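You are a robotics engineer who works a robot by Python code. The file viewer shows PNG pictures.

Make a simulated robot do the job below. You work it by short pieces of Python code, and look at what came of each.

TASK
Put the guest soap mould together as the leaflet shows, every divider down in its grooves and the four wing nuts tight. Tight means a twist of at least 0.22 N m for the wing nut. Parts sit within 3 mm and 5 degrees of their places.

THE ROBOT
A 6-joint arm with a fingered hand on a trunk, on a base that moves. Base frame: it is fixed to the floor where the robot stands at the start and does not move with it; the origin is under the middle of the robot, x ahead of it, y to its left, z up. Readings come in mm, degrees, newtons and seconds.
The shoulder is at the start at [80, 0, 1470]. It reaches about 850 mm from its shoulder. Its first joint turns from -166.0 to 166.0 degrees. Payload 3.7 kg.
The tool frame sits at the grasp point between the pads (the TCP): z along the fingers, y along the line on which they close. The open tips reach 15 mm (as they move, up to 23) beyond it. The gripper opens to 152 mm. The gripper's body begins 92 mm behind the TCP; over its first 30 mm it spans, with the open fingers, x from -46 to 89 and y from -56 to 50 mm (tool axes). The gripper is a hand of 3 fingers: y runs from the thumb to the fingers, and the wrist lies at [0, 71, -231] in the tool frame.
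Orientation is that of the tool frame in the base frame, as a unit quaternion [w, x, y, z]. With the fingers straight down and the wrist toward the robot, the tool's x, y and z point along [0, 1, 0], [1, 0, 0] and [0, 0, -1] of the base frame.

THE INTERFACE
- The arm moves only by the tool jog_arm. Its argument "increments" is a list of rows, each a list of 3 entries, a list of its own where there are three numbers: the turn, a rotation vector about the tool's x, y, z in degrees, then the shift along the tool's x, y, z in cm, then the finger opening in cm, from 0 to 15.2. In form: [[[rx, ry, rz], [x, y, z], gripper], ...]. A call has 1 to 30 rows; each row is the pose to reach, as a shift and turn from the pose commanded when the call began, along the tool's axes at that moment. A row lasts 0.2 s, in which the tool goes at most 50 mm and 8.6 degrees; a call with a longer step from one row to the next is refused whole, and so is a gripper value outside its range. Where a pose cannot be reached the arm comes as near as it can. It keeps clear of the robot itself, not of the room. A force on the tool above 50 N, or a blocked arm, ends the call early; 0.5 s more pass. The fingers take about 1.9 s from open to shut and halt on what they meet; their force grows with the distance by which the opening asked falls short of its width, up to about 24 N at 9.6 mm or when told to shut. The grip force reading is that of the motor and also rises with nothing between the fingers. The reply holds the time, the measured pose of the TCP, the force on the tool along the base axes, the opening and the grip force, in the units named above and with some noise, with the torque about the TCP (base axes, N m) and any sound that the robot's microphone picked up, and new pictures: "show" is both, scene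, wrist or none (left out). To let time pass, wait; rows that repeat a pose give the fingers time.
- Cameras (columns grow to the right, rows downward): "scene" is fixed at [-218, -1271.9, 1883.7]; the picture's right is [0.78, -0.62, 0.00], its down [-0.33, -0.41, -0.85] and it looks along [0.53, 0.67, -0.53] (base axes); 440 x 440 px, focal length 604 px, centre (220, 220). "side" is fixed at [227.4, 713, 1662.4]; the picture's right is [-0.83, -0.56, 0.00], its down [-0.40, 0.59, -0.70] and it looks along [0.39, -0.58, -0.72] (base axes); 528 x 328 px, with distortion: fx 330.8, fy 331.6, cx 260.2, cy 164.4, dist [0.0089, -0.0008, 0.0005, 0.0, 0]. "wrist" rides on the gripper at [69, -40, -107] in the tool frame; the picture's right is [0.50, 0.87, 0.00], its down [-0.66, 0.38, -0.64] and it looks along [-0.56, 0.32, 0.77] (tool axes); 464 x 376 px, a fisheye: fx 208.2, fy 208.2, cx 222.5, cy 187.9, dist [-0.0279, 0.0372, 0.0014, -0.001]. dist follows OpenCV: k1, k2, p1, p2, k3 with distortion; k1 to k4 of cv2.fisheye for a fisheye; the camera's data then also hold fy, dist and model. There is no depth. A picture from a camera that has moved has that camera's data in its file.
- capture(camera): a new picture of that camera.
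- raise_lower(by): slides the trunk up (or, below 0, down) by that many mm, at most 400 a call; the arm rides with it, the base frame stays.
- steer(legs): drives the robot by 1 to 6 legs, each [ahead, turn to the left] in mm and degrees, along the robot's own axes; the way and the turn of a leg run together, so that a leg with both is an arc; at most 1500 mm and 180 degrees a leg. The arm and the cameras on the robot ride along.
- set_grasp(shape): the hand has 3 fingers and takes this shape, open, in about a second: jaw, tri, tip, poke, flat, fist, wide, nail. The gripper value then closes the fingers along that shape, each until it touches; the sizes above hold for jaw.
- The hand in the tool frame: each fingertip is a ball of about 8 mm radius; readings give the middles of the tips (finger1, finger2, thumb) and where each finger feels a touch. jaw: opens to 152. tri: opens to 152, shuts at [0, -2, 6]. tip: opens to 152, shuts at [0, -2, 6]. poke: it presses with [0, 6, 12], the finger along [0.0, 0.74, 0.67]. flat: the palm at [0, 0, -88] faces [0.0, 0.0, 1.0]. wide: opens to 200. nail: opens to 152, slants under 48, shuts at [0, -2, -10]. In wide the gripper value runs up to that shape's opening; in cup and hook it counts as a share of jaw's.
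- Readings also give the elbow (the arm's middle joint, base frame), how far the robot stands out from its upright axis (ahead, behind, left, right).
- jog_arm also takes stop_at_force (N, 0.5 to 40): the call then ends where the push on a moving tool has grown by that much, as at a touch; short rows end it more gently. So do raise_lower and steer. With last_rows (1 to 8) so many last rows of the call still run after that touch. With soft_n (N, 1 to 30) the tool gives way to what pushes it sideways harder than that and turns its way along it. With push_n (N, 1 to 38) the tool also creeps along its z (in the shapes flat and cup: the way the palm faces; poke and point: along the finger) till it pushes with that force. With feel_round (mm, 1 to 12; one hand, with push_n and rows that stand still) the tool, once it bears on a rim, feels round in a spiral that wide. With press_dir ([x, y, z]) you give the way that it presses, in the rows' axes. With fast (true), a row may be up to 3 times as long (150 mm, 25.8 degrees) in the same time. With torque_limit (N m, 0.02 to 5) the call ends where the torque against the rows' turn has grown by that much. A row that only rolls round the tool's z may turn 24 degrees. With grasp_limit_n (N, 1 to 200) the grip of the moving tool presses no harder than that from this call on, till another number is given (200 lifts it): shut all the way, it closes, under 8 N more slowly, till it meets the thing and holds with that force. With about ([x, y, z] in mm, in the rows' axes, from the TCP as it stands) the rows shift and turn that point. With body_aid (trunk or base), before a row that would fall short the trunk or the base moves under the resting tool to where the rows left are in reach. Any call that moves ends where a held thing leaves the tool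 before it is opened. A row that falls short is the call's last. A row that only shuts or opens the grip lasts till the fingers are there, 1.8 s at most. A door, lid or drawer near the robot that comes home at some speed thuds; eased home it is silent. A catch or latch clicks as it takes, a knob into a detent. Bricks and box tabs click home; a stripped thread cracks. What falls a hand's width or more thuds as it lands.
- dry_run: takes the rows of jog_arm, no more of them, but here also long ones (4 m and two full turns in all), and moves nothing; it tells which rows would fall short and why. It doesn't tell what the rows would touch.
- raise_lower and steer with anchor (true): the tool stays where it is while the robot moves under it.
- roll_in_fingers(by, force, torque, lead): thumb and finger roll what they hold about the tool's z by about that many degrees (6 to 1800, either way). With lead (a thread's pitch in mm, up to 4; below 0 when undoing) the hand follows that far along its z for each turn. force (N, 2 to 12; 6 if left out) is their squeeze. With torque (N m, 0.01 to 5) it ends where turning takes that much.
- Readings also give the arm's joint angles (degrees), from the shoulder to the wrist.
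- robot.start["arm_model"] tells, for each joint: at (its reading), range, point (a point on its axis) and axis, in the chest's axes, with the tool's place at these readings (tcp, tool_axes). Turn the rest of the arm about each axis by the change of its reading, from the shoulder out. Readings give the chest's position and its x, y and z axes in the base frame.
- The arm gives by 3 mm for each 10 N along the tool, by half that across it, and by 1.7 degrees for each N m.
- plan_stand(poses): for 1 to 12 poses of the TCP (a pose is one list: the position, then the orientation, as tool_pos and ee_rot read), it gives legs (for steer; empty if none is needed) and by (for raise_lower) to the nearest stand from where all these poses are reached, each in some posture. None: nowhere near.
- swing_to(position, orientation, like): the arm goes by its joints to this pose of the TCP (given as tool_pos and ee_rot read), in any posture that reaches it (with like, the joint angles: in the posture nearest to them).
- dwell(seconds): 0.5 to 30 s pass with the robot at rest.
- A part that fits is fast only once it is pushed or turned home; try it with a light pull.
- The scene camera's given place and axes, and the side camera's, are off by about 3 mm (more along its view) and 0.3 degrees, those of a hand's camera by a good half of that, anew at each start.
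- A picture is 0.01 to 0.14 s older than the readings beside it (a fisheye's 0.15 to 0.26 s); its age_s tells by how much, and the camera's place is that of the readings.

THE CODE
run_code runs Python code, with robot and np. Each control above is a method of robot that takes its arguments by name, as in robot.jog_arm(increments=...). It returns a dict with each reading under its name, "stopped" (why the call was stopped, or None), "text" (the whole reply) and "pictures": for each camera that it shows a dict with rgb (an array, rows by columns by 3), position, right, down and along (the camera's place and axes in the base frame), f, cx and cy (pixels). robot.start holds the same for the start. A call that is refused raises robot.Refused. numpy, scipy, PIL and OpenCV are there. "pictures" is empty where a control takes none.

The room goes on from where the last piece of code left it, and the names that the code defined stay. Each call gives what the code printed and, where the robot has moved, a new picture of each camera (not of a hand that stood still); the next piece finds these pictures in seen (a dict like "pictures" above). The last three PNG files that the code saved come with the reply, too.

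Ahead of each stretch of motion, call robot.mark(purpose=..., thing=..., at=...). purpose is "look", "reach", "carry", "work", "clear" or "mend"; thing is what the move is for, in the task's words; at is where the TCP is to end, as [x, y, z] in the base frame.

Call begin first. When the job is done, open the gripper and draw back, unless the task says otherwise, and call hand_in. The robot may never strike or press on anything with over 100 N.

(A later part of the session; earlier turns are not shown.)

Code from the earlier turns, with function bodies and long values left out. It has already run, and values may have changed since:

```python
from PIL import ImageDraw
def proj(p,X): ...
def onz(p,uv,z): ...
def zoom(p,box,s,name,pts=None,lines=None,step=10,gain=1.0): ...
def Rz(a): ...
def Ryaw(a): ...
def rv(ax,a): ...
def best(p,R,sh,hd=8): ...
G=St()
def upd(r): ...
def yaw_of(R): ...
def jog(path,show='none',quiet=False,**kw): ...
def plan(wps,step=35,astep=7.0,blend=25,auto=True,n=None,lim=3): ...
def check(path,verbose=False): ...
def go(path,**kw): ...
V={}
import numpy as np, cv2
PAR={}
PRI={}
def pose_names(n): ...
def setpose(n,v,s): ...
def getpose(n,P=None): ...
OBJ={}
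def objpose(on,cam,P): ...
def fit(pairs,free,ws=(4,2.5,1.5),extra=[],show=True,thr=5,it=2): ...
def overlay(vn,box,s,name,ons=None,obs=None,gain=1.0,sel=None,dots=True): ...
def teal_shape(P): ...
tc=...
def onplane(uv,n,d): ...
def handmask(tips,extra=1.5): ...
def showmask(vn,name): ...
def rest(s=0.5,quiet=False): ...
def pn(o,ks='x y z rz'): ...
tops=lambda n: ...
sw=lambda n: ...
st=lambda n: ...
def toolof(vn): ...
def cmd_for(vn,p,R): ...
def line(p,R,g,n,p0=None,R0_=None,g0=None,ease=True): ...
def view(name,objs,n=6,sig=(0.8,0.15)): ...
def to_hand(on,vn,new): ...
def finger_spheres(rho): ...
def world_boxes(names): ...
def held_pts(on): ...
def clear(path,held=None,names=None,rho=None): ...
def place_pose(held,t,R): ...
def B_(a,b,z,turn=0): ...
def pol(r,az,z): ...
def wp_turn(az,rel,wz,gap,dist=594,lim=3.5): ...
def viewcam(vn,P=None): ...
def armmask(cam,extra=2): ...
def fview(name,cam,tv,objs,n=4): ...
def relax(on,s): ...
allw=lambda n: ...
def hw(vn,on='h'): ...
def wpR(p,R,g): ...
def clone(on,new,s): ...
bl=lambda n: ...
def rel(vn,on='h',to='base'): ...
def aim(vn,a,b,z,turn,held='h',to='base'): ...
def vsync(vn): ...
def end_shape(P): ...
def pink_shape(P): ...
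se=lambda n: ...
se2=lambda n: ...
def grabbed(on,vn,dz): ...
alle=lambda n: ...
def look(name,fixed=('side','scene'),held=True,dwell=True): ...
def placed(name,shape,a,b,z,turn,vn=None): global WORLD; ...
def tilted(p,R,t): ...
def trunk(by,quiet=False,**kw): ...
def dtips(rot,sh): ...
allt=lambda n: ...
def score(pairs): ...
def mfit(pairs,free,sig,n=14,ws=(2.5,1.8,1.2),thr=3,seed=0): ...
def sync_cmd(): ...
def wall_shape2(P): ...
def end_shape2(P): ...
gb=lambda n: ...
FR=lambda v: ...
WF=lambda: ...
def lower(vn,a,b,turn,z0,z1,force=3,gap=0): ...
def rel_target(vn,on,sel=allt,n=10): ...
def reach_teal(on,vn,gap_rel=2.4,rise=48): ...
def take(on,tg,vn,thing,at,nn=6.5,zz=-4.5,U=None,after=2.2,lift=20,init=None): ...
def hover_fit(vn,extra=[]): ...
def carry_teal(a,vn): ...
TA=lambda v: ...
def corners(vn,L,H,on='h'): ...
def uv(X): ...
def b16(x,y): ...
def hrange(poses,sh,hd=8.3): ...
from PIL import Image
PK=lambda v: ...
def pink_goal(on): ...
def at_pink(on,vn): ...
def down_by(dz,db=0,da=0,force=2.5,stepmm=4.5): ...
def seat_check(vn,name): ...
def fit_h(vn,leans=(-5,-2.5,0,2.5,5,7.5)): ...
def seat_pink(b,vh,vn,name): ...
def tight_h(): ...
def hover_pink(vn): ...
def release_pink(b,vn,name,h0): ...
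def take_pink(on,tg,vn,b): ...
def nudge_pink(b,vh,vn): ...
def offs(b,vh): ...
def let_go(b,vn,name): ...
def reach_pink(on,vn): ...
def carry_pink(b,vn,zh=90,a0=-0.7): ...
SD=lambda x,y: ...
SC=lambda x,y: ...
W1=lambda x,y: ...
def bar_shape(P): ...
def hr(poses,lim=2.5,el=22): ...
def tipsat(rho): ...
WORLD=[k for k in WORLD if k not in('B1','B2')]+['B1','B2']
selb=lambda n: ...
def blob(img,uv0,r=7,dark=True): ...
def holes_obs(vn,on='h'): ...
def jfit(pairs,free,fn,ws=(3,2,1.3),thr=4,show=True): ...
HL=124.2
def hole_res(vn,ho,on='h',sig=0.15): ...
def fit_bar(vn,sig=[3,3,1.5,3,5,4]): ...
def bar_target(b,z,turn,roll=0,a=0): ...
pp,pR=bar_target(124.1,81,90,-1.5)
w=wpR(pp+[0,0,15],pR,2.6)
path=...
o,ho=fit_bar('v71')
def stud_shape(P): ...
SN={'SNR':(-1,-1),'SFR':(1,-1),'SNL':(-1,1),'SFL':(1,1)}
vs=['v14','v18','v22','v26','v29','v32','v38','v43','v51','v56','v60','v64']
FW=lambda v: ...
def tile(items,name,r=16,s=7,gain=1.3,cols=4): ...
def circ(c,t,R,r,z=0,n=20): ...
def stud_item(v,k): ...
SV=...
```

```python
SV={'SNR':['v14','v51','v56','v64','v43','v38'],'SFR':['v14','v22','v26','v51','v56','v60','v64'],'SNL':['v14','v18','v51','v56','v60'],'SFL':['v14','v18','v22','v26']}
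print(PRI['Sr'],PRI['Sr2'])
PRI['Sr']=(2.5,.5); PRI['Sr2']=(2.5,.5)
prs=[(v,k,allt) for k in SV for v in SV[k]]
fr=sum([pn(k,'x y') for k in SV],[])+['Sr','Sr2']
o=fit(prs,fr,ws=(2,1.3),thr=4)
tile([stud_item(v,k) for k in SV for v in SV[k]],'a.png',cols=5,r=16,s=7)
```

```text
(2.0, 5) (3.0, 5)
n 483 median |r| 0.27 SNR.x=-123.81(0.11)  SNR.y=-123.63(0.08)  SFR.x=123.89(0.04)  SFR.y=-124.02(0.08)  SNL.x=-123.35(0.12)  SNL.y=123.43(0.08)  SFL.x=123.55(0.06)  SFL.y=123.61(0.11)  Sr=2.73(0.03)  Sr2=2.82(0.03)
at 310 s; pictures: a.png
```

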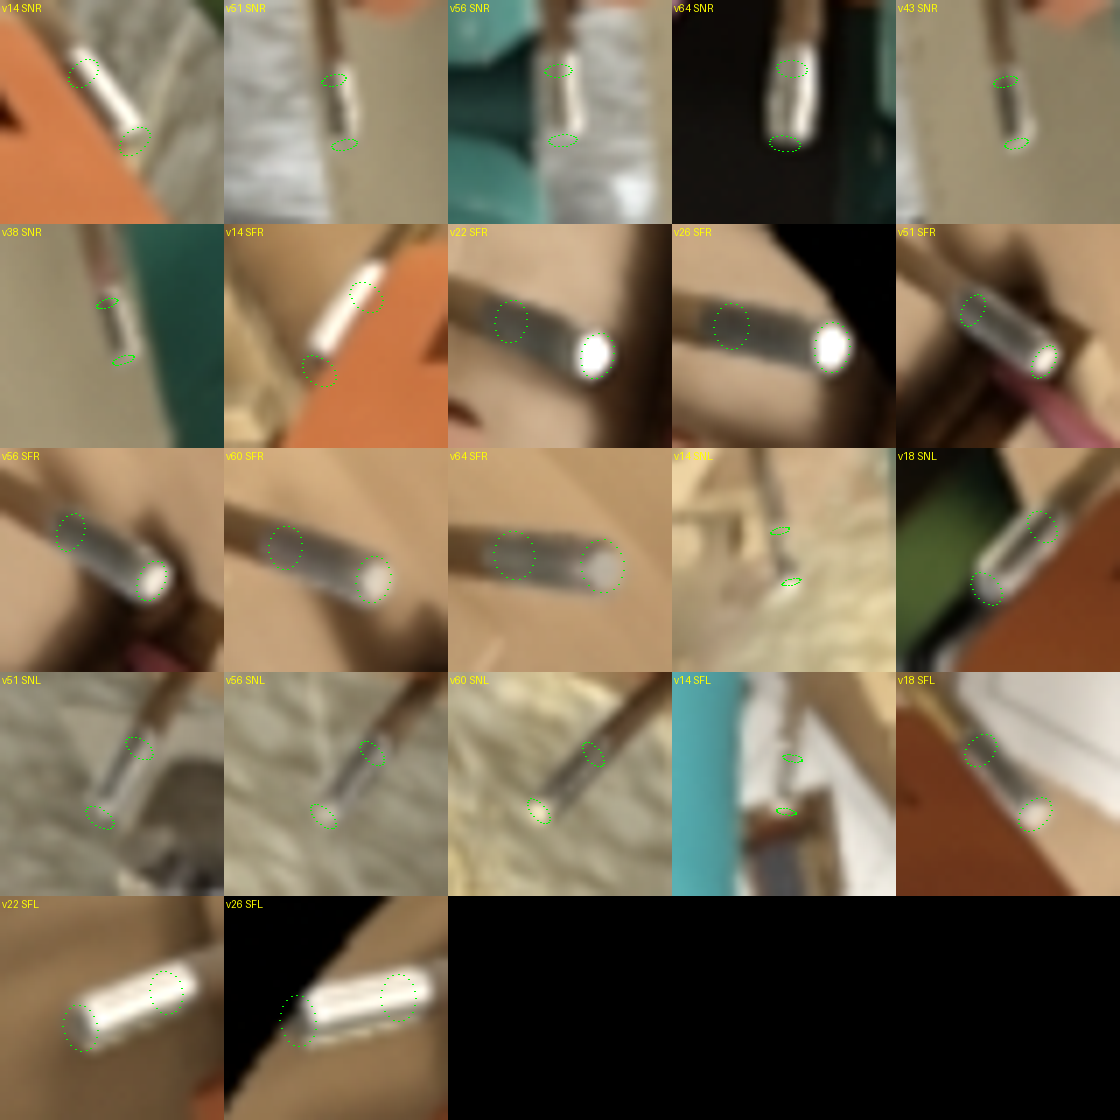

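```python
PAR['Sr']=2.75; PAR['Sr2']=2.85
for k in SN: PAR[k+'.z']=67.5
def bar_state(vn,side):
    c=viewcam(vn); t,R=objpose('h',c,PAR); tb,Rb=getpose('base'); ks=('SNL','SFL') if side>0 else ('SNR','SFR')
    Hs=sorted([(Rb.T@(t+R@[0,s*HL,-PAR['BH']]-tb),Rb.T@(t+R@[0,s*HL,0]-tb)) for s in(-1,1)],key=lambda a:a[0][0])
    S=np.array([[PAR[k+'.x'],PAR[k+'.y'],PAR[k+'.z']] for k in ks]); lo=np.array([h[0] for h in Hs]); hi=np.array([h[1] for h in Hs])
    d=lo-S; print('lower mouths - stud tops: near',d[0].round(2),'far',d[1].round(2),' top-bottom',(hi-lo)[0].round(2)); return d
def hover_bar(vn,side,dwell=True):
    look(vn,fixed=('side',),dwell=dwell); ks=('SNL','SFL') if side>0 else ('SNR','SFR')
    relax('V'+vn,[2,2,2,.3,.3,.3]); o2,ho=fit_bar(vn,[1.5,1.5,1,2,2,2])
    ex=[(vn,k,lambda n:n.startswith('top')) for k in WORLD if k[0]=='P']
    o=mfit(FW(vn)+ex+[(vn,k,allt) for k in SN],pose_names('V'+vn),[1.2,1.2,1.2,.15,.15,.15],n=8,thr=5)
    print([round(float(PAR[k]),2) for k in pose_names('V'+vn)],rel(vn))
    overlay(vn,(20,60,440,320),2.6,'a.png',ons=['h','wF','wN','eL','eR']+list(ks),gain=1.3,obs=o+o2)
    c=viewcam(vn); t,R=objpose('h',c,PAR); its=[]
    for k in ks:
        ts,Rs=objpose(k,c,PAR); s=1 if np.linalg.norm(t+R@[0,HL,0]-ts)<50 else -1; th=t+R@[0,s*HL,0]
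        its.append((vn,proj(c,ts+[0,0,-8])[0],k,[circ(c,ts,Rs,2.9,z) for z in(0,-17,-30,-45)]+[circ(c,th,R,3.55)]))
    tile(its,'b.png',r=36,s=7,cols=2)
    return bar_state(vn,side)
r=go(path); assert not r['stopped']
d=hover_bar('v72',1)
```

```text
t 313.4 stop None pos [691.1, 133.3, 921.3] yaw -24.43 zax [-0.01 -0.07 -1.  ] F [-0.4, 0.8, 0.7] T [-0.03, 0.01, -0.01] gap 30.7 gf 8.3
    fingertips: [[12.6, 7.4, 2.0], [-21.8, 13.4, 5.3], [0.0, -17.9, 2.4]] | touch: [[7.2, 8.9, 3.1], [-17.2, 10.1, 4.4], [-4.9, -15.4, 3.9]] | joint angles: [-31.0, 45.6, 0.0, 43.9, 35.8, -106.6, 73.5] | joints allow a turn about the tool's z of: [100.0, -20.0] | chest position: [289.2, -253.6, 1404.7]
    cmd-meas [0.82 0.44 0.36] [-0.02 -0.16 -0.03]
n 214 med 0.22 pts [ 0.1 -0.5 -0.1 -0.1] h.x=-7.62(0.30) h.y=4.36(0.53) h.z=0.39(0.08) h.rx=178.65(0.21) h.ry=5.30(0.48) h.rz=-27.96(0.19)
scores [4298, 4288, 4287, 4286, 4286, 4285, 4280, 4272]
n 1096 median |r| 0.39 
[-0.56, 1.01, -0.61, -0.3, -0.19, -0.01] (array([ -0.17, 124.4 ,  79.97]), array([-0.63, -1.3 , 89.74]))
lower mouths - stud tops: near [-0.91  1.77  2.4 ] far [0.57 0.39 5.12]  top-bottom [-0.1  -0.2   8.71]
at 314 s; pictures: scene, wrist, side, a.png, b.png
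```

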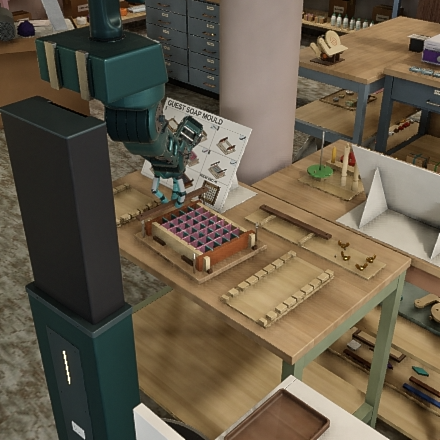

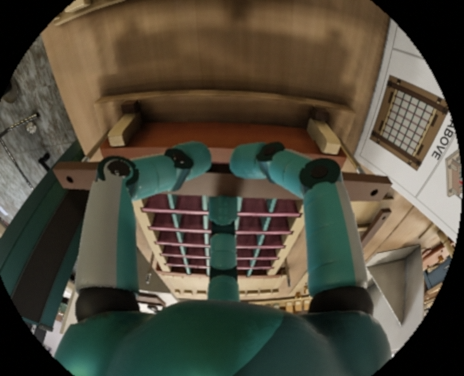

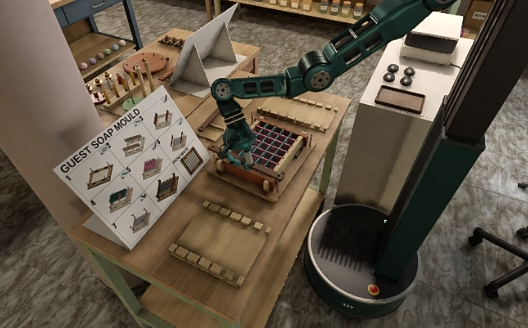

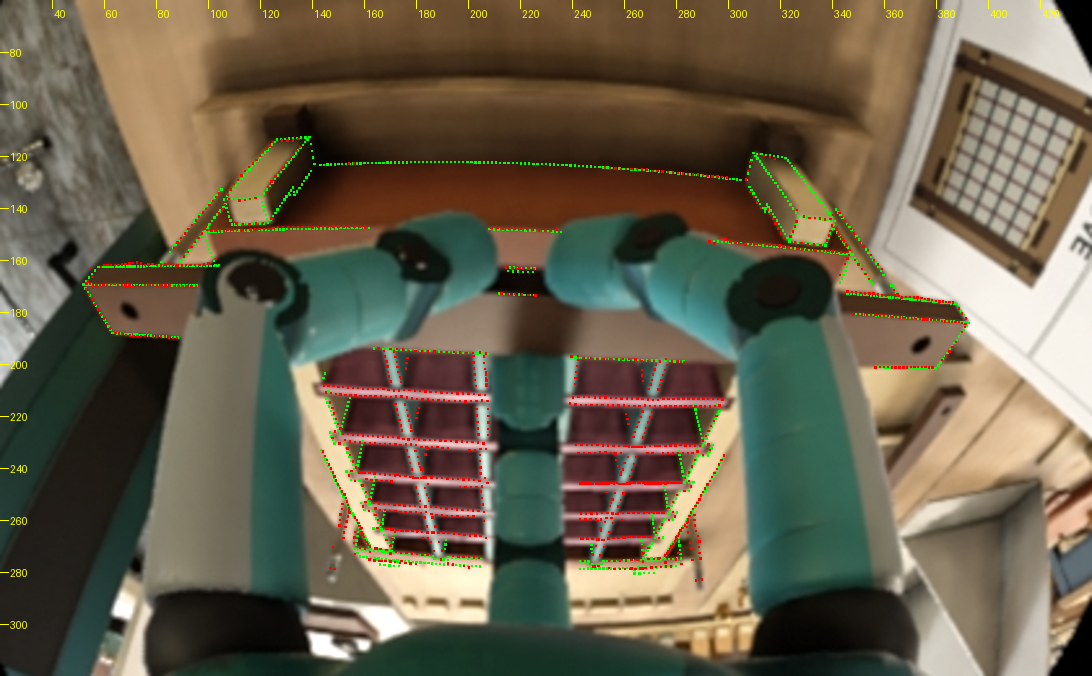

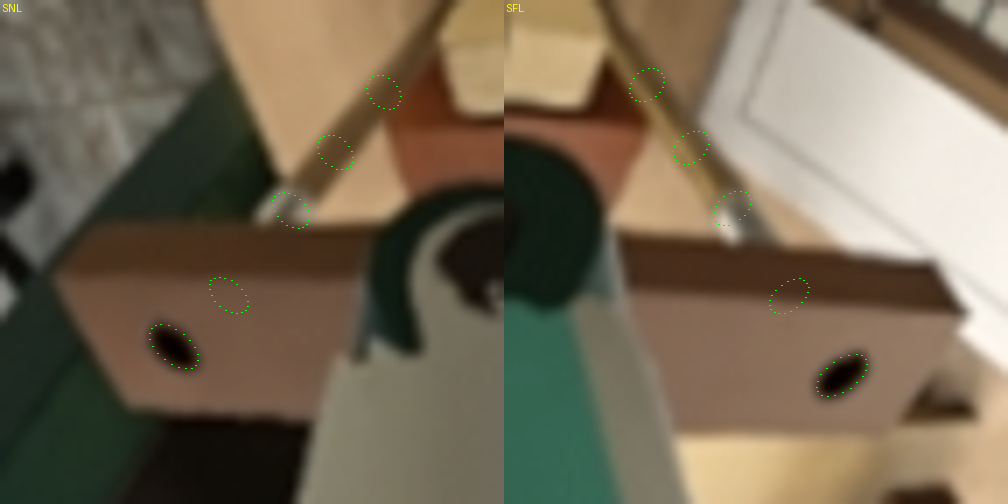

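```python
fview('v72i','side','v72',WORLD+['h'],n=16); fview('v72c','scene','v72',WORLD+['h'],n=16)
print([k for k in PAR if k.startswith('Vv72')], PRI['Cside.x'],PRI['Cside.rx'])
overlay('v72i',(200,130,300,205),10,'a.png',ons=['h','eL','wN','SNL','SFL'],gain=1.5)
overlay('v72c',(130,175,230,250),10,'b.png',ons=['h','eL','wN','SNL','SFL'],gain=1.5)
```

```text
['Vv72.x', 'Vv72.y', 'Vv72.z', 'Vv72.rx', 'Vv72.ry', 'Vv72.rz'] (0.0, 4) (0.0, 0.3)
at 314 s; pictures: a.png, b.png
```

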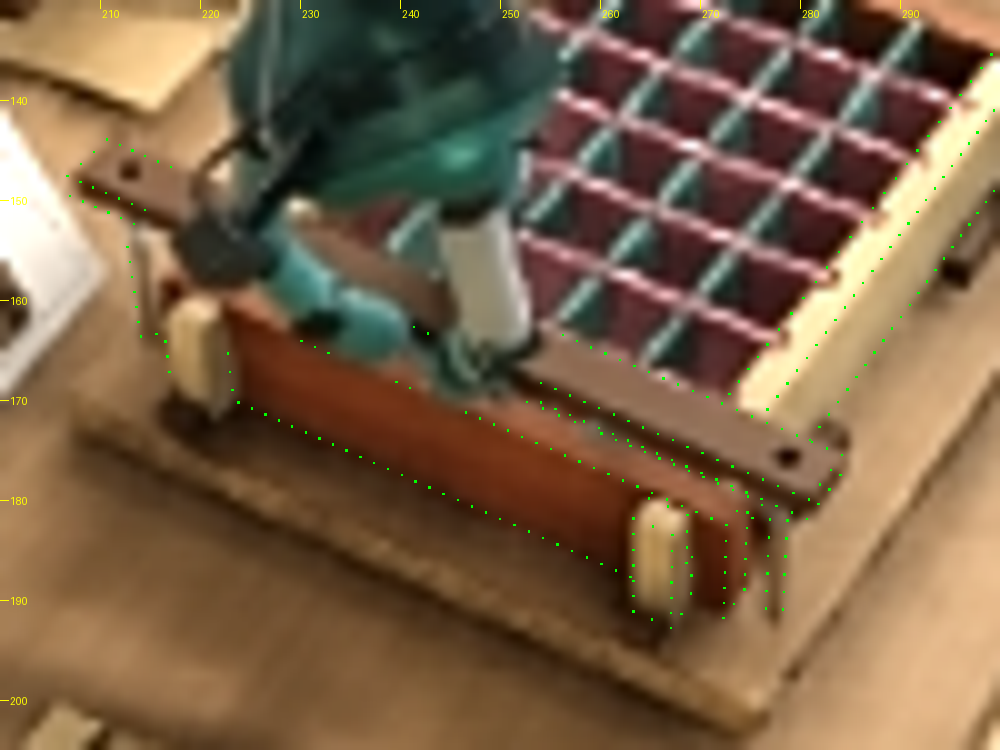

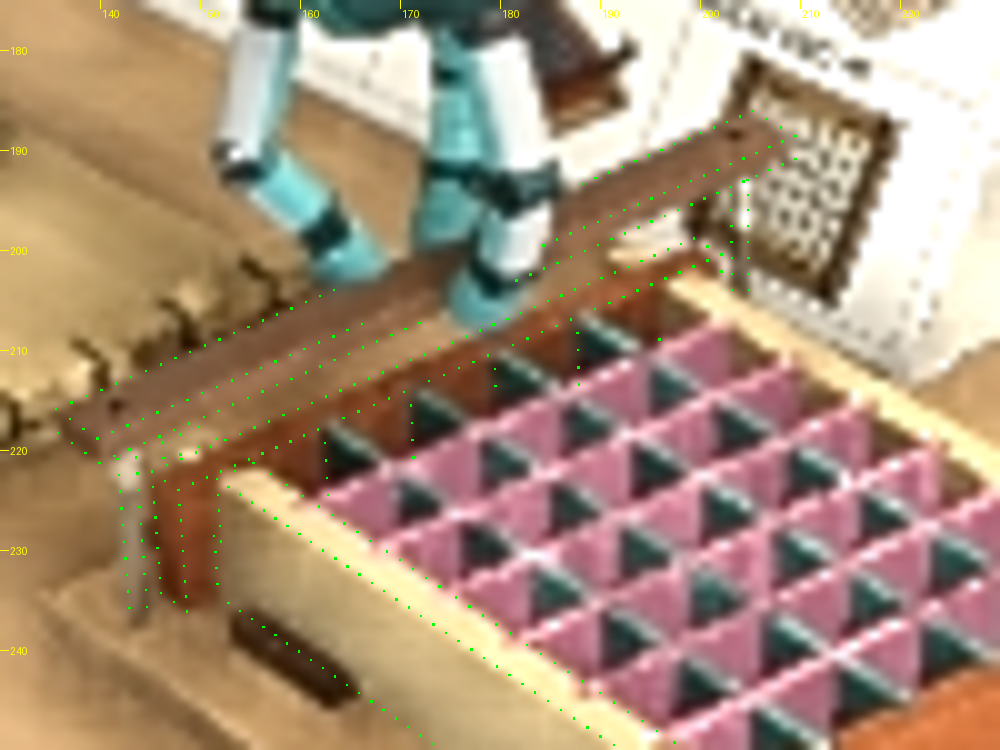

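```python
CAMP=pose_names('Cside')+pose_names('Cscene'); CAM0={k:PAR[k] for k in CAMP}
def joint_bar(vn,side,use=('i','c'),show=True):
    PAR.update(CAM0); ks=('SNL','SFL') if side>0 else ('SNR','SFR'); ew='eL' if side>0 else 'eR'
    for k in CAMP: PRI[k]=(CAM0[k],2 if k[-2]=='.' else 0.15)
    fns=[hole_res(vn,holes_obs(vn))]; its=[]
    for u in use:
        v=vn+u; c=viewcam(v); t,R=objpose('h',c,PAR); ho=[]
        for s in(-1,1):
            u0=proj(c,t+R@[0,s*HL,0])[0]
            g=V[v]['rgb'].astype(float).mean(2); x0,y0=int(u0[0])-1,int(u0[1])-1; iy,ix=np.unravel_index(g[y0:y0+3,x0:x0+3].argmin(),(3,3))
            ub,A_=blob(V[v]['rgb'],(x0+ix+.5,y0+iy+.5),r=2.3); ok=not V[v]['mask'][int(u0[1]),int(u0[0])] and np.linalg.norm(ub-u0)<1.5
            ho.append(ub if ok else None); its.append((v,u0,'%s %s'%(v,ok),[[ub],[ub+[.1,0]]]))
        if any(h is not None for h in ho): fns.append(hole_res(v,ho,sig=0.15))
    fn=lambda P:np.concatenate([f(P) for f in fns])
    tp_=lambda n:n.startswith('top')
    prs=[(vn,'h',allt)]+FW(vn)+[(vn,k,tp_) for k in WORLD if k[0]=='P']+[(vn,k,allt) for k in ks]
    for u in use: prs+=[(vn+u,'h',allt),(vn+u,ew,alle),(vn+u,'wN',tp_),(vn+u,'wF',tp_)]+[(vn+u,k,allt) for k in ks]+[(vn+u,k,tp_) for k in WORLD if k[0] in'PT']
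    o=jfit(prs,pose_names('h')+pose_names('V'+vn)+CAMP,fn,ws=(1.5,1.0),show=show)
    tile(its,'c.png',r=8,s=14); d=bar_state(vn,side); PAR.update(CAM0); return d
import time; t0=time.time(); d=joint_bar('v72',1); print(time.time()-t0)
```

```text
n 2197 med 0.34 pts [ 0.2 -0.8  0.   0.2  1.2 -3.4 -1.  -1.  -0.7  2.4 -0.5  2.9] h.x=-7.68(0.12) h.y=4.24(0.20) h.z=0.39(0.08) h.rx=178.60(0.08) h.ry=5.09(0.47) h.rz=-28.02(0.07) Vv72.x=-0.62(0.10) Vv72.y=1.03(0.05) Vv72.z=-0.57(0.09) Vv72.rx=-0.30(0.03) Vv72.ry=-0.20(0.05) Vv72.rz=0.02(0.03) Cside.x=-0.97(1.30) Cside.y=0.44(1.20) Cside.z=-0.91(1.44) Cside.rx=-0.05(0.07) Cside.ry=-0.52(0.08) Cside.rz=-0.01(0.06) Cscene.x=1.46(1.50) Cscene.y=4.22(1.54) Cscene.z=0.37(1.69) Cscene.rx=-0.33(0.05) Cscene.ry=-0.14(0.06) Cscene.rz=0.40(0.05)
lower mouths - stud tops: near [-1.09  1.54  2.3 ] far [0.39 0.57 5.28]  top-bottom [-0.11 -0.17  8.71]
10.753521919250488
at 314 s; pictures: c.png
```

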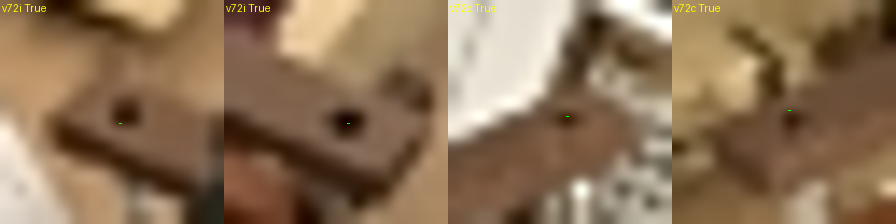

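```python
def lateral(vn,side,d):
    """errors along a (common) and b (near, far), using that hole and stud spacings are equal"""
    tb,Rb=getpose('base'); cam=Rb.T@(viewcam(vn)['position']-tb); ks=('SNL','SFL') if side>0 else ('SNR','SFR'); da=d[:,0].mean(); out=[]
    for k,e in zip(ks,d):
        r_=np.array([PAR[k+'.x'],PAR[k+'.y']])-cam[:2]; n=np.array([-r_[1],r_[0]])/np.linalg.norm(r_)
        out.append((n@e[:2]-n[0]*da)/n[1])
    return da,out[0],out[1]
def corr_bar(da,bn,bf,dz=0,dpitch=0):
    tb,Rb=getpose('base'); dR=Rb@Rz(-np.degrees((bf-bn)/248))@rv([0,1,0],dpitch)@Rb.T
    th,_=getpose('h'); c=G.p+G.R@th
    return c+Rb@np.array([-da,-(bn+bf)/2,dz])+dR@(G.p-c),dR@G.R
da,bn,bf=lateral('v72',1,d); print(da,bn,bf)
p1_,R1_=corr_bar(da,bn-0.15,bf-0.15,dz=-0.6,dpitch=0.35)
print((p1_-G.p).round(2)); r=jog(line(p1_,R1_,2.6,2))
d=hover_bar('v73',1); print(lateral('v73',1,d))
```

```text
-0.3506938575063643 2.120804941911976 1.1400816765863553
[ 0.41 -1.46 -0.6 ]
t 314.5 stop None pos [690.3, 132.1, 921.2] yaw -24.43 zax [-0.01 -0.07 -1.  ] F [0.1, -0.7, -0.1] T [0.02, -0.01, 0.03] gap 30.7 gf 8.7
    fingertips: [[12.6, 7.4, 2.0], [-21.8, 13.4, 5.3], [0.0, -17.9, 2.4]] | touch: [[6.1, 9.5, 3.1], [-17.8, 10.0, 5.4], [-4.9, -15.5, 3.9]] | joint angles: [-30.9, 45.3, 0.0, 44.1, 35.8, -106.6, 73.4] | joints allow a turn about the tool's z of: [100.0, -20.0] | chest position: [289.0, -253.2, 1404.7]
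    cmd-meas [ 2.03  0.18 -0.14] [-0.04  0.19  0.2 ]
n 215 med 0.21 pts [ 0.1 -0.5  0.1  0. ] h.x=-7.67(0.29) h.y=4.26(0.52) h.z=0.39(0.08) h.rx=178.60(0.21) h.ry=5.24(0.47) h.rz=-28.00(0.19)
scores [4294, 4294, 4294, 4293, 4290, 4289, 4288, 3836]
n 1108 median |r| 0.41 
[0.56, -0.19, -0.77, -0.18, -0.16, 0.17] (array([ -0.1 , 122.76,  78.88]), array([-0.69, -1.32, 89.76]))
lower mouths - stud tops: near [-0.83  0.08  1.17] far [ 0.65 -1.2   4.16]  top-bottom [-0.11 -0.2   8.71]
(np.float64(-0.08834843364646616), np.float64(0.648583221375824), np.float64(-0.647339704212923))
at 315 s; pictures: scene, wrist, side, a.png, b.png
```

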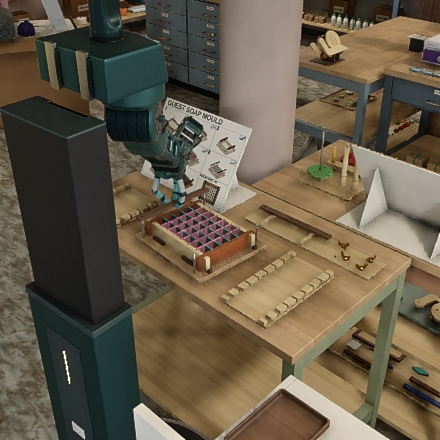

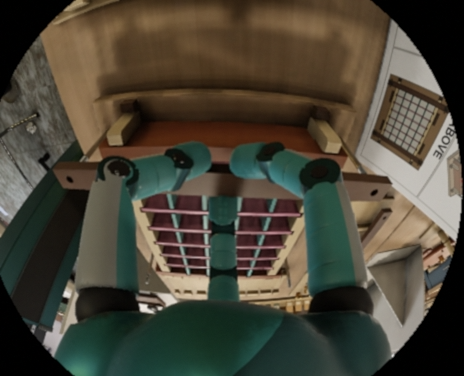

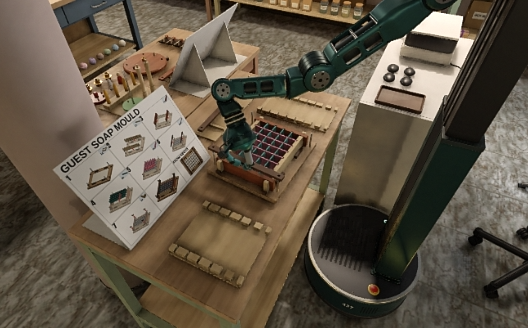

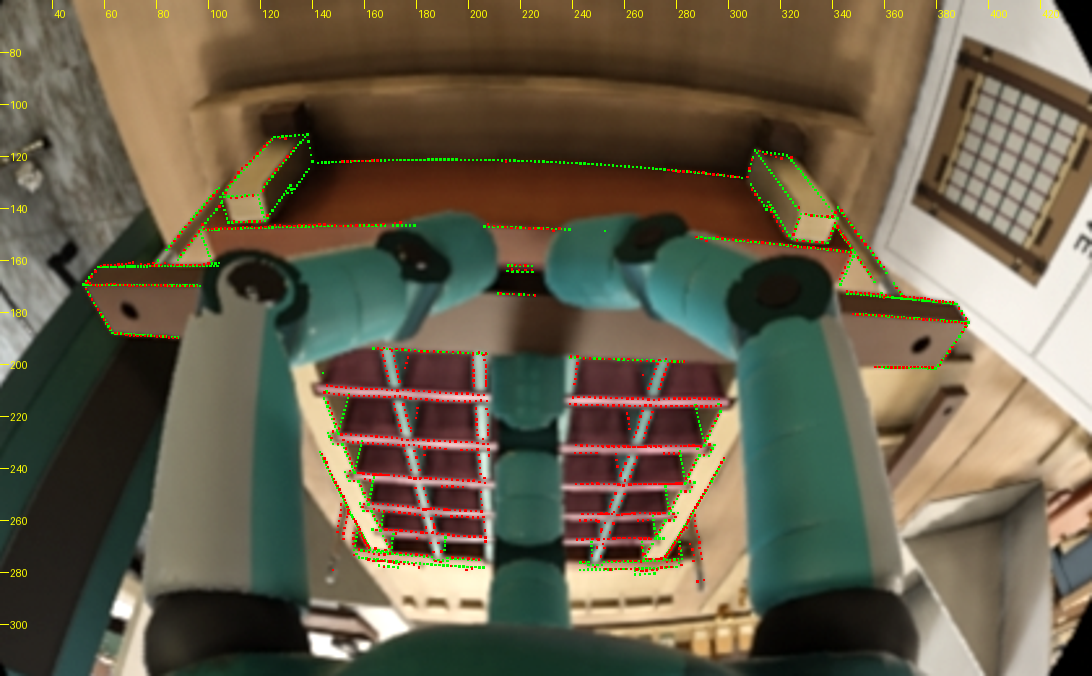

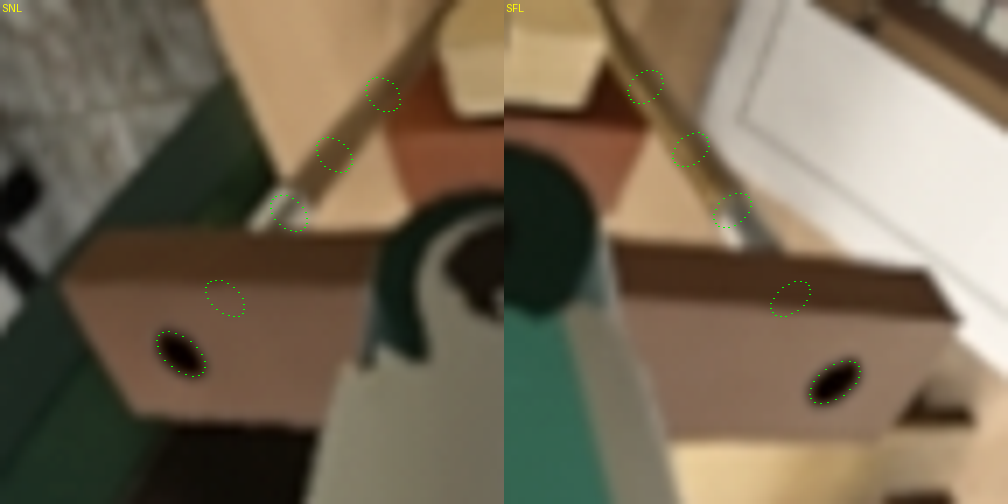

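```python
h0=np.array([PAR[k] for k in pose_names('h')])
path=[(G.p+[0,0,-3*(i+1)],G.R,2.6) for i in range(3)]
r=jog(path,stop_at_force=2.5)
look('v74',fixed=('side',)); o2,ho=fit_bar('v74',[1.5,1.5,1,3,3,2]); print('moved in hand',(np.array([PAR[k] for k in pose_names('h')])-h0).round(2),G.last['mean force'])
zoom(V['v74'],(20,110,440,250),2.6,'a.png',gain=1.3); zoom(V['v74i'],(200,130,300,205),10,'b.png',gain=1.5)
```

```text
t 316.1 stop None pos [692.2, 131.6, 911.7] yaw -24.02 zax [-0.01 -0.07 -1.  ] F [-0.3, 0.6, -0.7] T [0.0, -0.01, -0.01] gap 30.7 gf 8.0
    fingertips: [[12.6, 7.4, 2.0], [-21.8, 13.4, 5.3], [0.0, -17.9, 2.4]] | touch: [[7.3, 10.1, 3.7], [-17.1, 10.5, 4.9], [-5.1, -15.7, 4.3]] | joint angles: [-30.9, 46.4, 0.0, 40.0, 35.2, -104.5, 71.2] | joints allow a turn about the tool's z of: [100.0, -10.0] | chest position: [288.8, -253.1, 1404.7]
    cmd-meas [0.13 0.68 0.36] [ 0.05  0.24 -0.22]
n 216 med 0.28 pts [ 0.2 -0.6 -0.3 -0.5] h.x=-7.77(0.28) h.y=4.07(0.51) h.z=0.35(0.08) h.rx=178.53(0.20) h.ry=4.68(0.54) h.rz=-27.88(0.18)
moved in hand [-0.1  -0.19 -0.05 -0.07 -0.57  0.12] [-0.25, 0.0, -0.51]
at 317 s; pictures: scene, wrist, side, a.png, b.png
```

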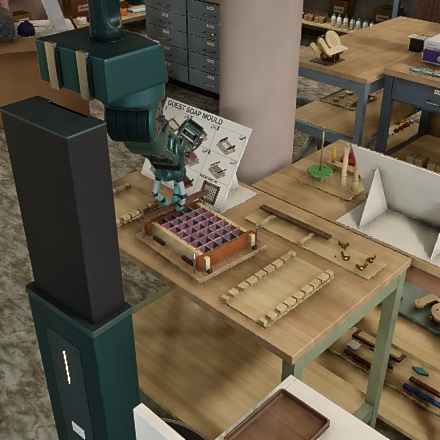

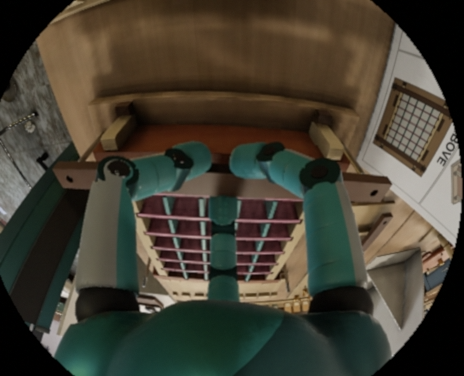

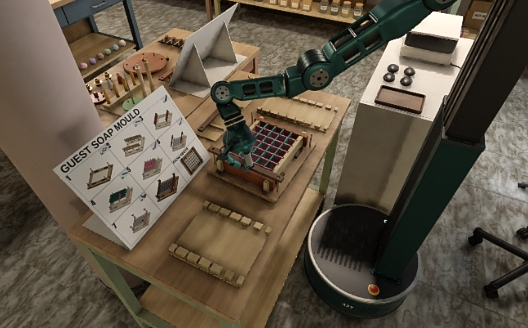

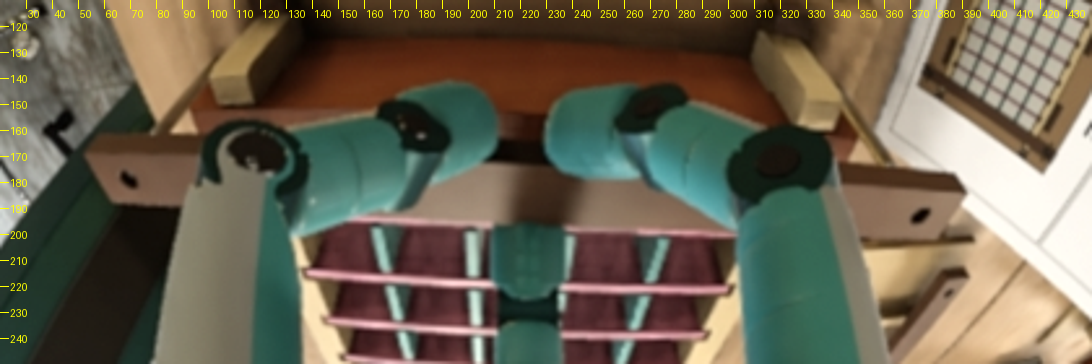

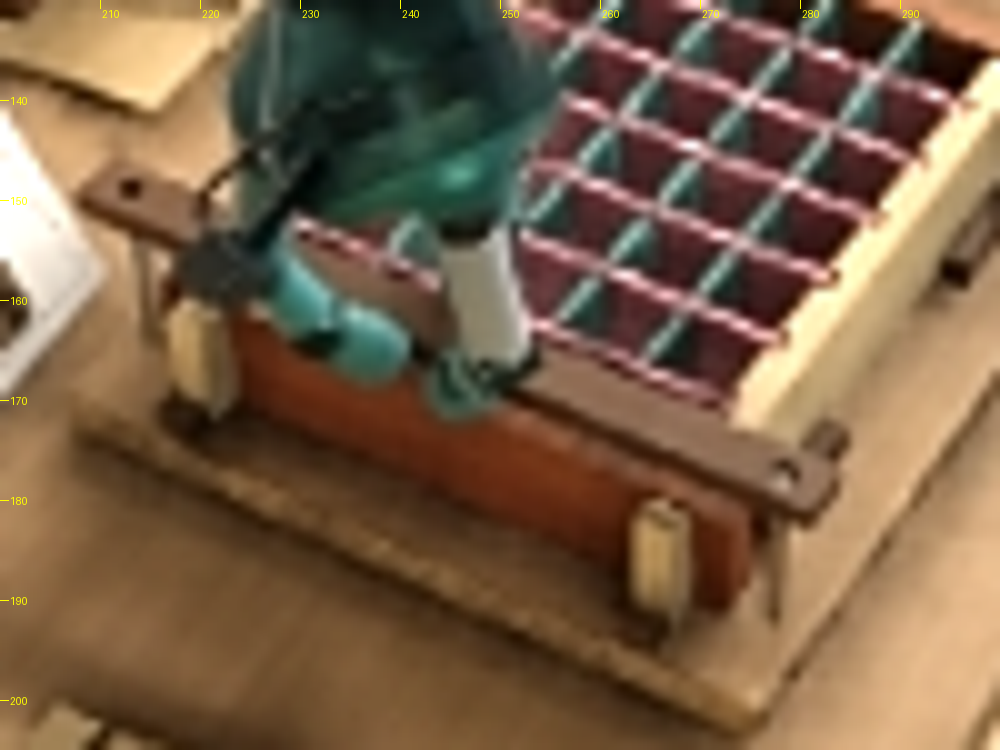

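```python
path=[(G.p+[0,0,-z],G.R,2.6) for z in(4.5,9,12.5,14.5,16.5)]; assert check(path)>1
r=jog(path,stop_at_force=2.5); r=rest(0.5)
look('v75',fixed=('side',),dwell=False)
zoom(V['v75'],(20,110,440,250),2.6,'a.png',gain=1.3); zoom(V['v75i'],(200,130,300,205),10,'b.png',gain=1.5)
```

```text
rows 5 min margin 11.6
t 318.1 stop None pos [691.5, 132.3, 894.6] yaw -24.18 zax [-0.01 -0.07 -1.  ] F [-0.2, 1.0, -0.1] T [0.0, 0.02, -0.02] gap 30.7 gf 8.6
    fingertips: [[12.6, 7.4, 2.0], [-21.8, 13.4, 5.3], [0.0, -17.9, 2.4]] | touch: [[6.7, 10.5, 2.9], [-16.8, 9.2, 4.6], [-4.6, -15.0, 4.2]] | joint angles: [-30.9, 47.8, 0.0, 33.7, 34.5, -100.3, 68.3] | joints allow a turn about the tool's z of: [100.0, 0.0] | chest position: [288.8, -253.1, 1404.7]
    cmd-meas [ 0.83 -0.02  0.96] [-0.04  0.19 -0.06]
t 318.6 stop None pos [691.5, 132.3, 894.7] yaw -24.18 zax [-0.01 -0.07 -1.  ] F [0.0, 0.7, 0.5] T [-0.03, 0.0, -0.02] gap 30.7 gf 8.3
    mean force: [0.1, 0.05, -0.08] | fingertips: [[12.6, 7.4, 2.0], [-21.8, 13.4, 5.3], [0.0, -17.9, 2.4]] | touch: [[6.7, 9.9, 3.9], [-17.3, 10.3, 5.1], [-5.0, -15.7, 3.9]] | joint angles: [-30.9, 47.8, 0.0, 33.7, 34.5, -100.4, 68.3] | chest position: [288.8, -253.2, 1404.7]
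at 319 s; pictures: scene, wrist, side, a.png, b.png
```

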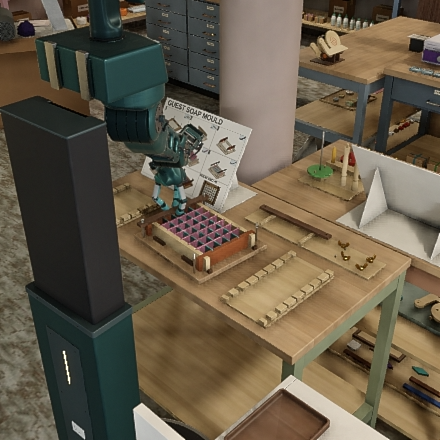

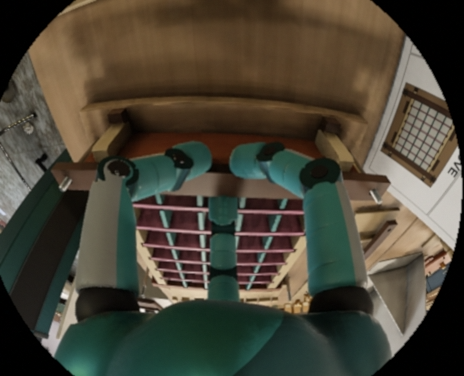

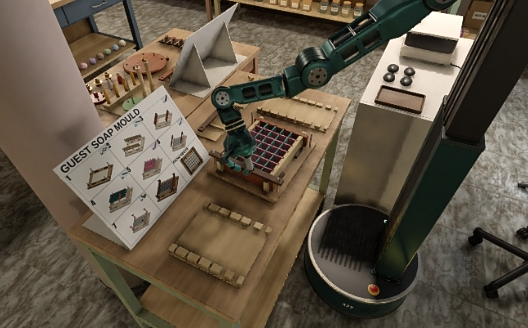

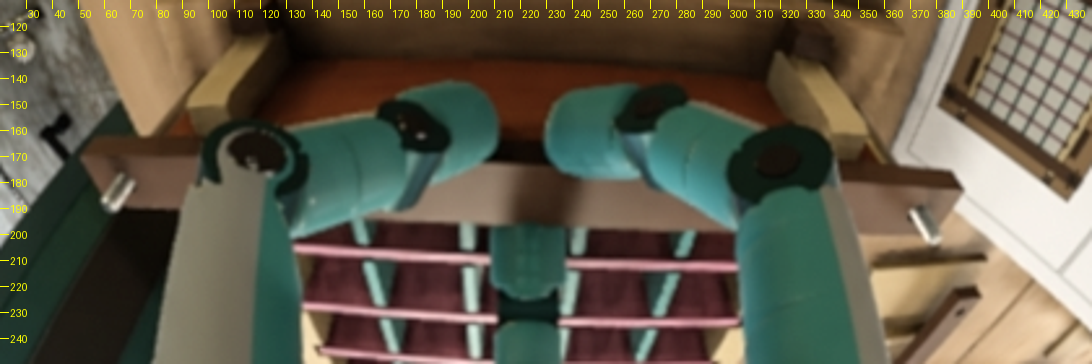

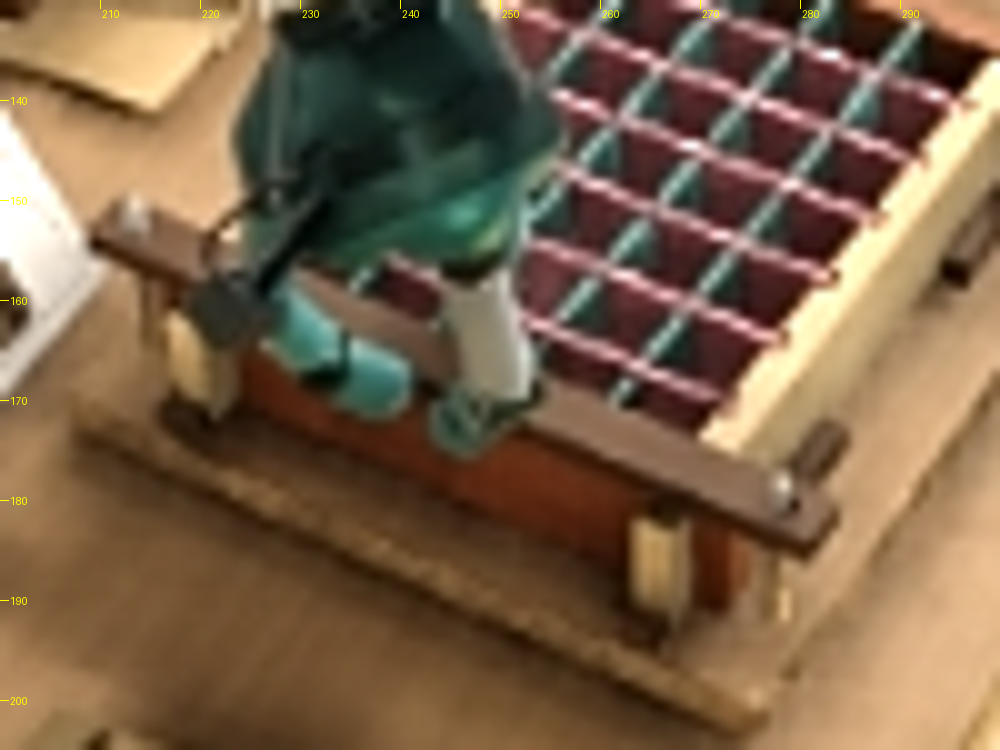

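```python
vn='v75'; relax('Vv75',[2,2,2,.3,.3,.3])
o=mfit(FW(vn)+[(vn,k,lambda n:n.startswith('top')) for k in WORLD if k[0]=='P'],pose_names('V'+vn),[1.2,1.2,1.2,.15,.15,.15],n=6,thr=5)
relax('h',[.4,.4,.3,.5,2,1]); fit([(vn,'h',allt)],pose_names('h'),ws=(1.5,1.2)); print(rel(vn)); bar_state(vn,1)
# second bar: refit from the high view
relax('B2',[3,3,.3,.05,.05,1]); V['v70']['objs']=WORLD+['h']
setpose('Vv70',[PAR[k] for k in pose_names('Vv67')],[1,1,1,.1,.1,.1])
o=mfit([('v70','B2',selb)],pn('B2'),[1,1,.2,.3],n=6,thr=4)
t,R=getpose('B2')
for off in(10,25,40):
    X=[proj(tc,np.array([s*124.2-off,-8.5,.5]))[0].round(0) for s in(-1,1)]; mk=handmask(tipsat(18),1.5)
    p=t+R@[0,-off,1.5]
    print(off,X,[bool(mk[int(x[1]),int(x[0])]) for x in X],[(y,h,best(p,Ryaw(y),np.r_[G.sh[:2],h],G.hd)[1][[2,4,5]].round(0).tolist()) for y in(194,197,200) for h in(1200,1250) if best(p,Ryaw(y),np.r_[G.sh[:2],h],G.hd)[1] is not None])
```

```text
scores [4878, 4873, 4873, 4870, 4869, 4868]
n 1095 median |r| 0.34 
n 183 median |r| 0.19 h.x=-7.74(0.19)  h.y=3.93(0.34)  h.z=0.29(0.10)  h.rx=179.29(0.12)  h.ry=4.46(0.48)  h.rz=-27.72(0.11)
(array([ -0.54, 122.07,  53.07]), array([ 0.1 , -0.06, 90.34]))
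lower mouths - stud tops: near [ -1.4   -2.11 -22.94] far [  0.09  -0.79 -23.36]  top-bottom [ 0.01 -0.01  8.72]
scores [823, 823, 823, 823, 823, 823]
n 291 median |r| 0.12 B2.x=998.51(0.07)  B2.y=-112.58(0.12)  B2.z=849.06(0.10)  B2.rz=8.03(0.04)
10 [array([153., 260.]), array([324.,   9.])] [False, False] [(194, 1200, [45.0, -64.0, 175.0]), (194, 1250, [35.0, -53.0, 175.0]), (197, 1200, [45.0, -64.0, 172.0]), (197, 1250, [34.0, -53.0, 171.0]), (200, 1200, [44.0, -64.0, 168.0]), (200, 1250, [34.0, -53.0, 166.0])]
25 [array([150., 265.]), array([308.,  31.])] [False, False] [(194, 1200, [45.0, -64.0, 174.0]), (194, 1250, [35.0, -54.0, 173.0]), (197, 1200, [45.0, -64.0, 170.0]), (197, 1250, [34.0, -54.0, 169.0]), (200, 1200, [44.0, -64.0, 167.0]), (200, 1250, [34.0, -54.0, 165.0])]
40 [array([147., 270.]), array([292.,  53.])] [False, False] [(194, 1200, [45.0, -64.0, 172.0]), (194, 1250, [35.0, -54.0, 171.0]), (197, 1200, [45.0, -64.0, 169.0]), (197, 1250, [34.0, -54.0, 167.0]), (200, 1200, [44.0, -64.0, 165.0]), (200, 1250, [33.0, -54.0, 163.0])]
at 319 s; pictures: none, as the robot has not moved
```

```python
c=viewcam('v70'); t,R=getpose('B2')
zoom(V['v70'],(90,60,380,180),3.6,'a.png',gain=1.2)
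c=viewcam('v67')
for uv_ in [(20+267/2.6,60+200/2.6),(20+297/2.6,60+200/2.6),(20+792/2.6,60+200/2.6),(20+817/2.6,60+200/2.6),(20+830/2.6,60+68/2.6)]:
    print((R.T@(onz(c,np.array([uv_]),t[2]-8.7)[0]-t)).round(1))
setpose('BL_',[0,124,54.4,0,0,90],[.7,.7,.3,.1,.3,.3]); OBJ['BL_']=dict(shape=bar_shape,frame='base'); WORLD=[k for k in WORLD if k!='BL_']+['BL_']
tp=t+R@[-9,-22,1.5]; y2=198.0
path=plan([wpR(G.p+[0,0,22],G.R,4.2),(np.array([735,75,950.]),-48,4.6),(np.array([850,-45,985.]),-108,5.4),(np.r_[tp[:2],874+150],y2,6.0)],blend=30)
G.gap=4.2; clear(path); G.gap=2.6; check(path,True); print(G.maxtilt,tp)
```

```text
[-19.6  86.4  -8.7]
[-20.6  76.2  -8.7]
[-21.7 -74.2  -8.7]
[-21.  -83.3  -8.7]
[ 21.  -77.5  -8.7]
0:BL_/h 2:BL_/h 17:BL_/h 27:BL_/h 37:BL_/h 48:BL_/h 55:wF/h 60:wF/h 64:wF/h 68:wF/h 72:wF/h 76:wF/h 79:stud/h 80:stud/h 81:stud/h 82:stud/h 88:stud/h 98:stud/h 111:stud/h 126:stud/h 142:stud/h 153:stud/h
[692. 132. 906.] -24 tilt 4 3.4 [ -31.   47.   38.   35. -103.   70.]
[703. 119. 925.] -30 tilt 3 4.3 [ -28.   42.   51.   37. -107.   78.]
[715. 102. 935.] -37 tilt 2 4.4 [ -25.   39.   59.   39. -108.   84.]
[727.  86. 943.] -44 tilt 1 4.5 [ -22.   37.   65.   41. -108.   89.]
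[740.  71. 950.] -50 tilt 0 4.6 [ -20.   36.   69.   41. -107.   94.]
[753.  56. 955.] -57 tilt 0 4.7 [ -17.   35.   72.   42. -105.   98.]
[766.  42. 960.] -64 tilt 0 4.8 [ -15.   34.   74.   41. -103.  103.]
[780.  28. 964.] -71 tilt 0 4.9 [ -13.   34.   75.   41. -101.  107.]
[793.  15. 968.] -78 tilt 0 5.0 [-11.  34.  76.  40. -99. 111.]
[806.   1. 972.] -85 tilt 0 5.1 [ -9.  34.  77.  39. -97. 115.]
[819. -13. 976.] -92 tilt 0 5.2 [ -7.  34.  78.  37. -94. 120.]
[833. -27. 980.] -99 tilt 0 5.3 [ -6.  34.  78.  35. -92. 124.]
[847. -40. 984.] -106 tilt 0 5.4 [ -4.  35.  78.  33. -89. 128.]
[863. -53. 989.] -113 tilt 0 5.5 [ -3.  36.  77.  31. -87. 133.]
[881. -65. 993.] -120 tilt 0 5.5 [ -1.  38.  75.  28. -84. 137.]
[899. -76. 998.] -127 tilt 0 5.6 [ -0.  40.  72.  25. -81. 142.]
[ 918.  -88. 1003.] -134 tilt 0 5.7 [  1.  42.  69.  22. -77. 146.]
[ 936. -100. 1008.] -141 tilt 0 5.8 [  1.  44.  65.  19. -74. 151.]
[ 954. -111. 1013.] -147 tilt 0 5.8 [  2.  47.  60.  16. -70. 157.]
[ 973. -123. 1018.] -154 tilt 0 5.9 [  3.  51.  54.  12. -67. 162.]
[ 986. -132. 1022.] -160 tilt 0 6.0 [  3.  54.  49.   9. -63. 167.]
[ 993. -136. 1024.] -162 tilt 0 6.0 [  3.  55.  46.   7. -62. 169.]
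rows 22 min margin 3.0
0 [ 992.68 -135.62  850.56]
at 319 s; pictures: a.png
```

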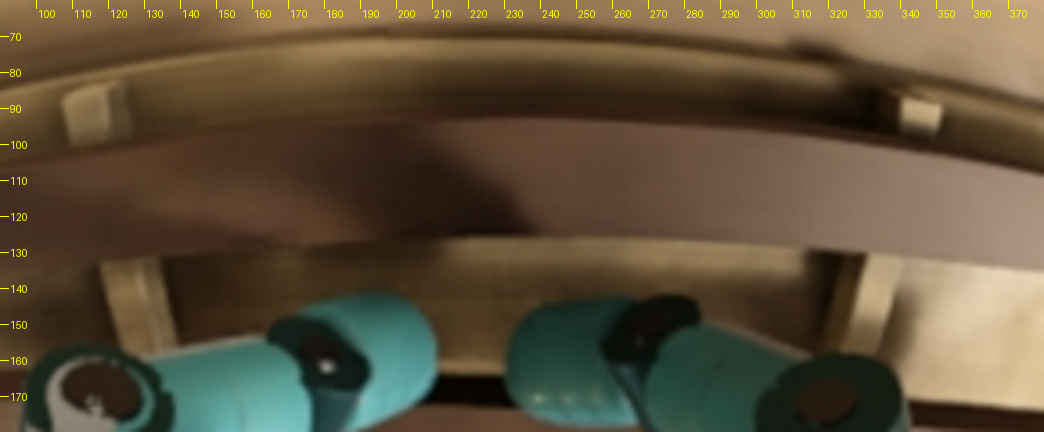

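```python
robot.mark(purpose='clear',thing='first clamp bar',at=list(G.p+[0,0,22]))
r=jog([(G.p,G.R,4.2)]); sync_cmd()
tp=t+R@[-9,-26,1.5]
robot.mark(purpose='reach',thing='second clamp bar',at=list(tp))
path=plan([wpR(G.p+[0,0,24],G.R,4.2),(np.array([735,75,950.]),-48,4.6),(np.array([850,-45,985.]),-108,5.4),(np.r_[tp[:2],874+135],y2,6.0)],blend=24)
clear(path); assert check(path)>1.5
r=go(path); assert not r['stopped']
r=trunk(-135); rest(0.8); print(sync_cmd(),G.p,G.sh)
look('v76',fixed=('side',),held=False,dwell=False); relax('Vv76',[2.5,2.5,2,.25,.25,.3])
o=mfit([('v76','B2',selb)],pose_names('Vv76'),[2,1.5,1.5,.15,.15,.2],n=14,thr=4); print([round(float(PAR[k]),2) for k in pose_names('Vv76')])
overlay('v76',(60,0,400,300),3,'a.png',ons=['B2'],gain=1.3,obs=o)
pt,Rt_=toolof('v76'); t,R=getpose('B2'); print('tool in bar',R.T@(pt-t),yaw_of(Rt_)-PAR['B2.rz'])
```

```text
t 319.7 stop None pos [691.4, 132.1, 894.6] yaw -24.02 zax [-0.01 -0.07 -1.  ] F [0.2, 0.4, 0.7] T [-0.04, -0.03, 0.0] gap 42.8 gf 0.0
    mean force: [-0.07, 0.1, 0.24] | fingertips: [[25.6, 15.2, 6.2], [-25.8, 14.9, 5.7], [-0.3, -28.9, 6.3]] | joint angles: [-30.9, 47.7, 0.0, 33.7, 34.5, -100.4, 68.3] | joints allow a turn about the tool's z of: [100.0, 0.0] | chest position: [288.8, -253.2, 1404.7]
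    cmd-meas [0.93 0.18 0.96] [-0.04  0.18 -0.21]
1:BL_/h 7:BL_/h 20:BL_/h 29:BL_/h 39:BL_/h 50:BL_/h 56:wF/h 61:wF/h 64:wF/h 68:wF/h 72:wF/h 76:wF/h 79:stud/h 79:stud/h 78:stud/h 78:stud/h 83:stud/h 91:stud/h 103:stud/h 118:stud/h 134:stud/h 145:stud/h
rows 22 min margin 3.9
t 324.6 stop None pos [992.2, -141.6, 1009.4] yaw -161.86 zax [-0.  0. -1.] F [0.9, -0.8, 0.4] T [-0.02, -0.02, 0.03] gap 58.4 gf 0.0
    fingertips: [[33.4, 18.8, 5.8], [-33.2, 18.8, 5.9], [0.0, -38.3, 5.6]] | joint angles: [3.9, 55.1, 0.0, 43.3, 8.0, -59.3, 167.9] | joints allow a turn about the tool's z of: [0.0, -30.0] | chest position: [288.9, -253.3, 1404.7]
    cmd-meas [ 1.03  2.02 -0.4 ] [-0.13 -0.19 -0.14]
t 326.7 stop None pos [993.0, -140.2, 874.8] yaw -161.77 zax [-0.  0. -1.] F [0.7, -0.4, -0.3] T [0.0, -0.01, 0.02] gap 58.4 gf 0.0
    fingertips: [[33.4, 18.8, 5.8], [-33.2, 18.8, 5.9], [0.0, -38.3, 5.6]] | joint angles: [3.8, 55.1, 0.0, 43.2, 8.0, -59.1, 167.9] | chest position: [288.1, -254.1, 1270.0]
t 327.5 stop None pos [993.3, -140.2, 874.3] yaw -161.77 zax [-0.  0. -1.] F [-1.4, 1.2, 0.4] T [0.02, -0.05, 0.03] gap 58.4 gf 0.0
    mean force: [-0.09, -0.04, 0.1] | fingertips: [[33.4, 18.8, 5.8], [-33.2, 18.8, 5.9], [0.0, -38.3, 5.6]] | joint angles: [3.8, 55.1, 0.0, 43.1, 8.0, -59.1, 167.8] | chest position: [288.5, -254.0, 1270.0]
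(array([-0.54, -0.82,  0.14]), array([-0.01, -0.03,  0.05])) [ 992.7  -140.41  874.14] [ 366.87 -237.91 1270.  ]
scores [677, 677, 677, 677, 677, 677, 677, 677, 677, -42, -47, -58, -72, -79]
n 230 median |r| 0.12 
[-2.56, -1.22, 0.86, -0.05, -0.01, -0.36]
tool in bar [-11.62 -28.18  26.52] -170.17106124641055
at 327 s; pictures: scene, wrist, side, a.png
```

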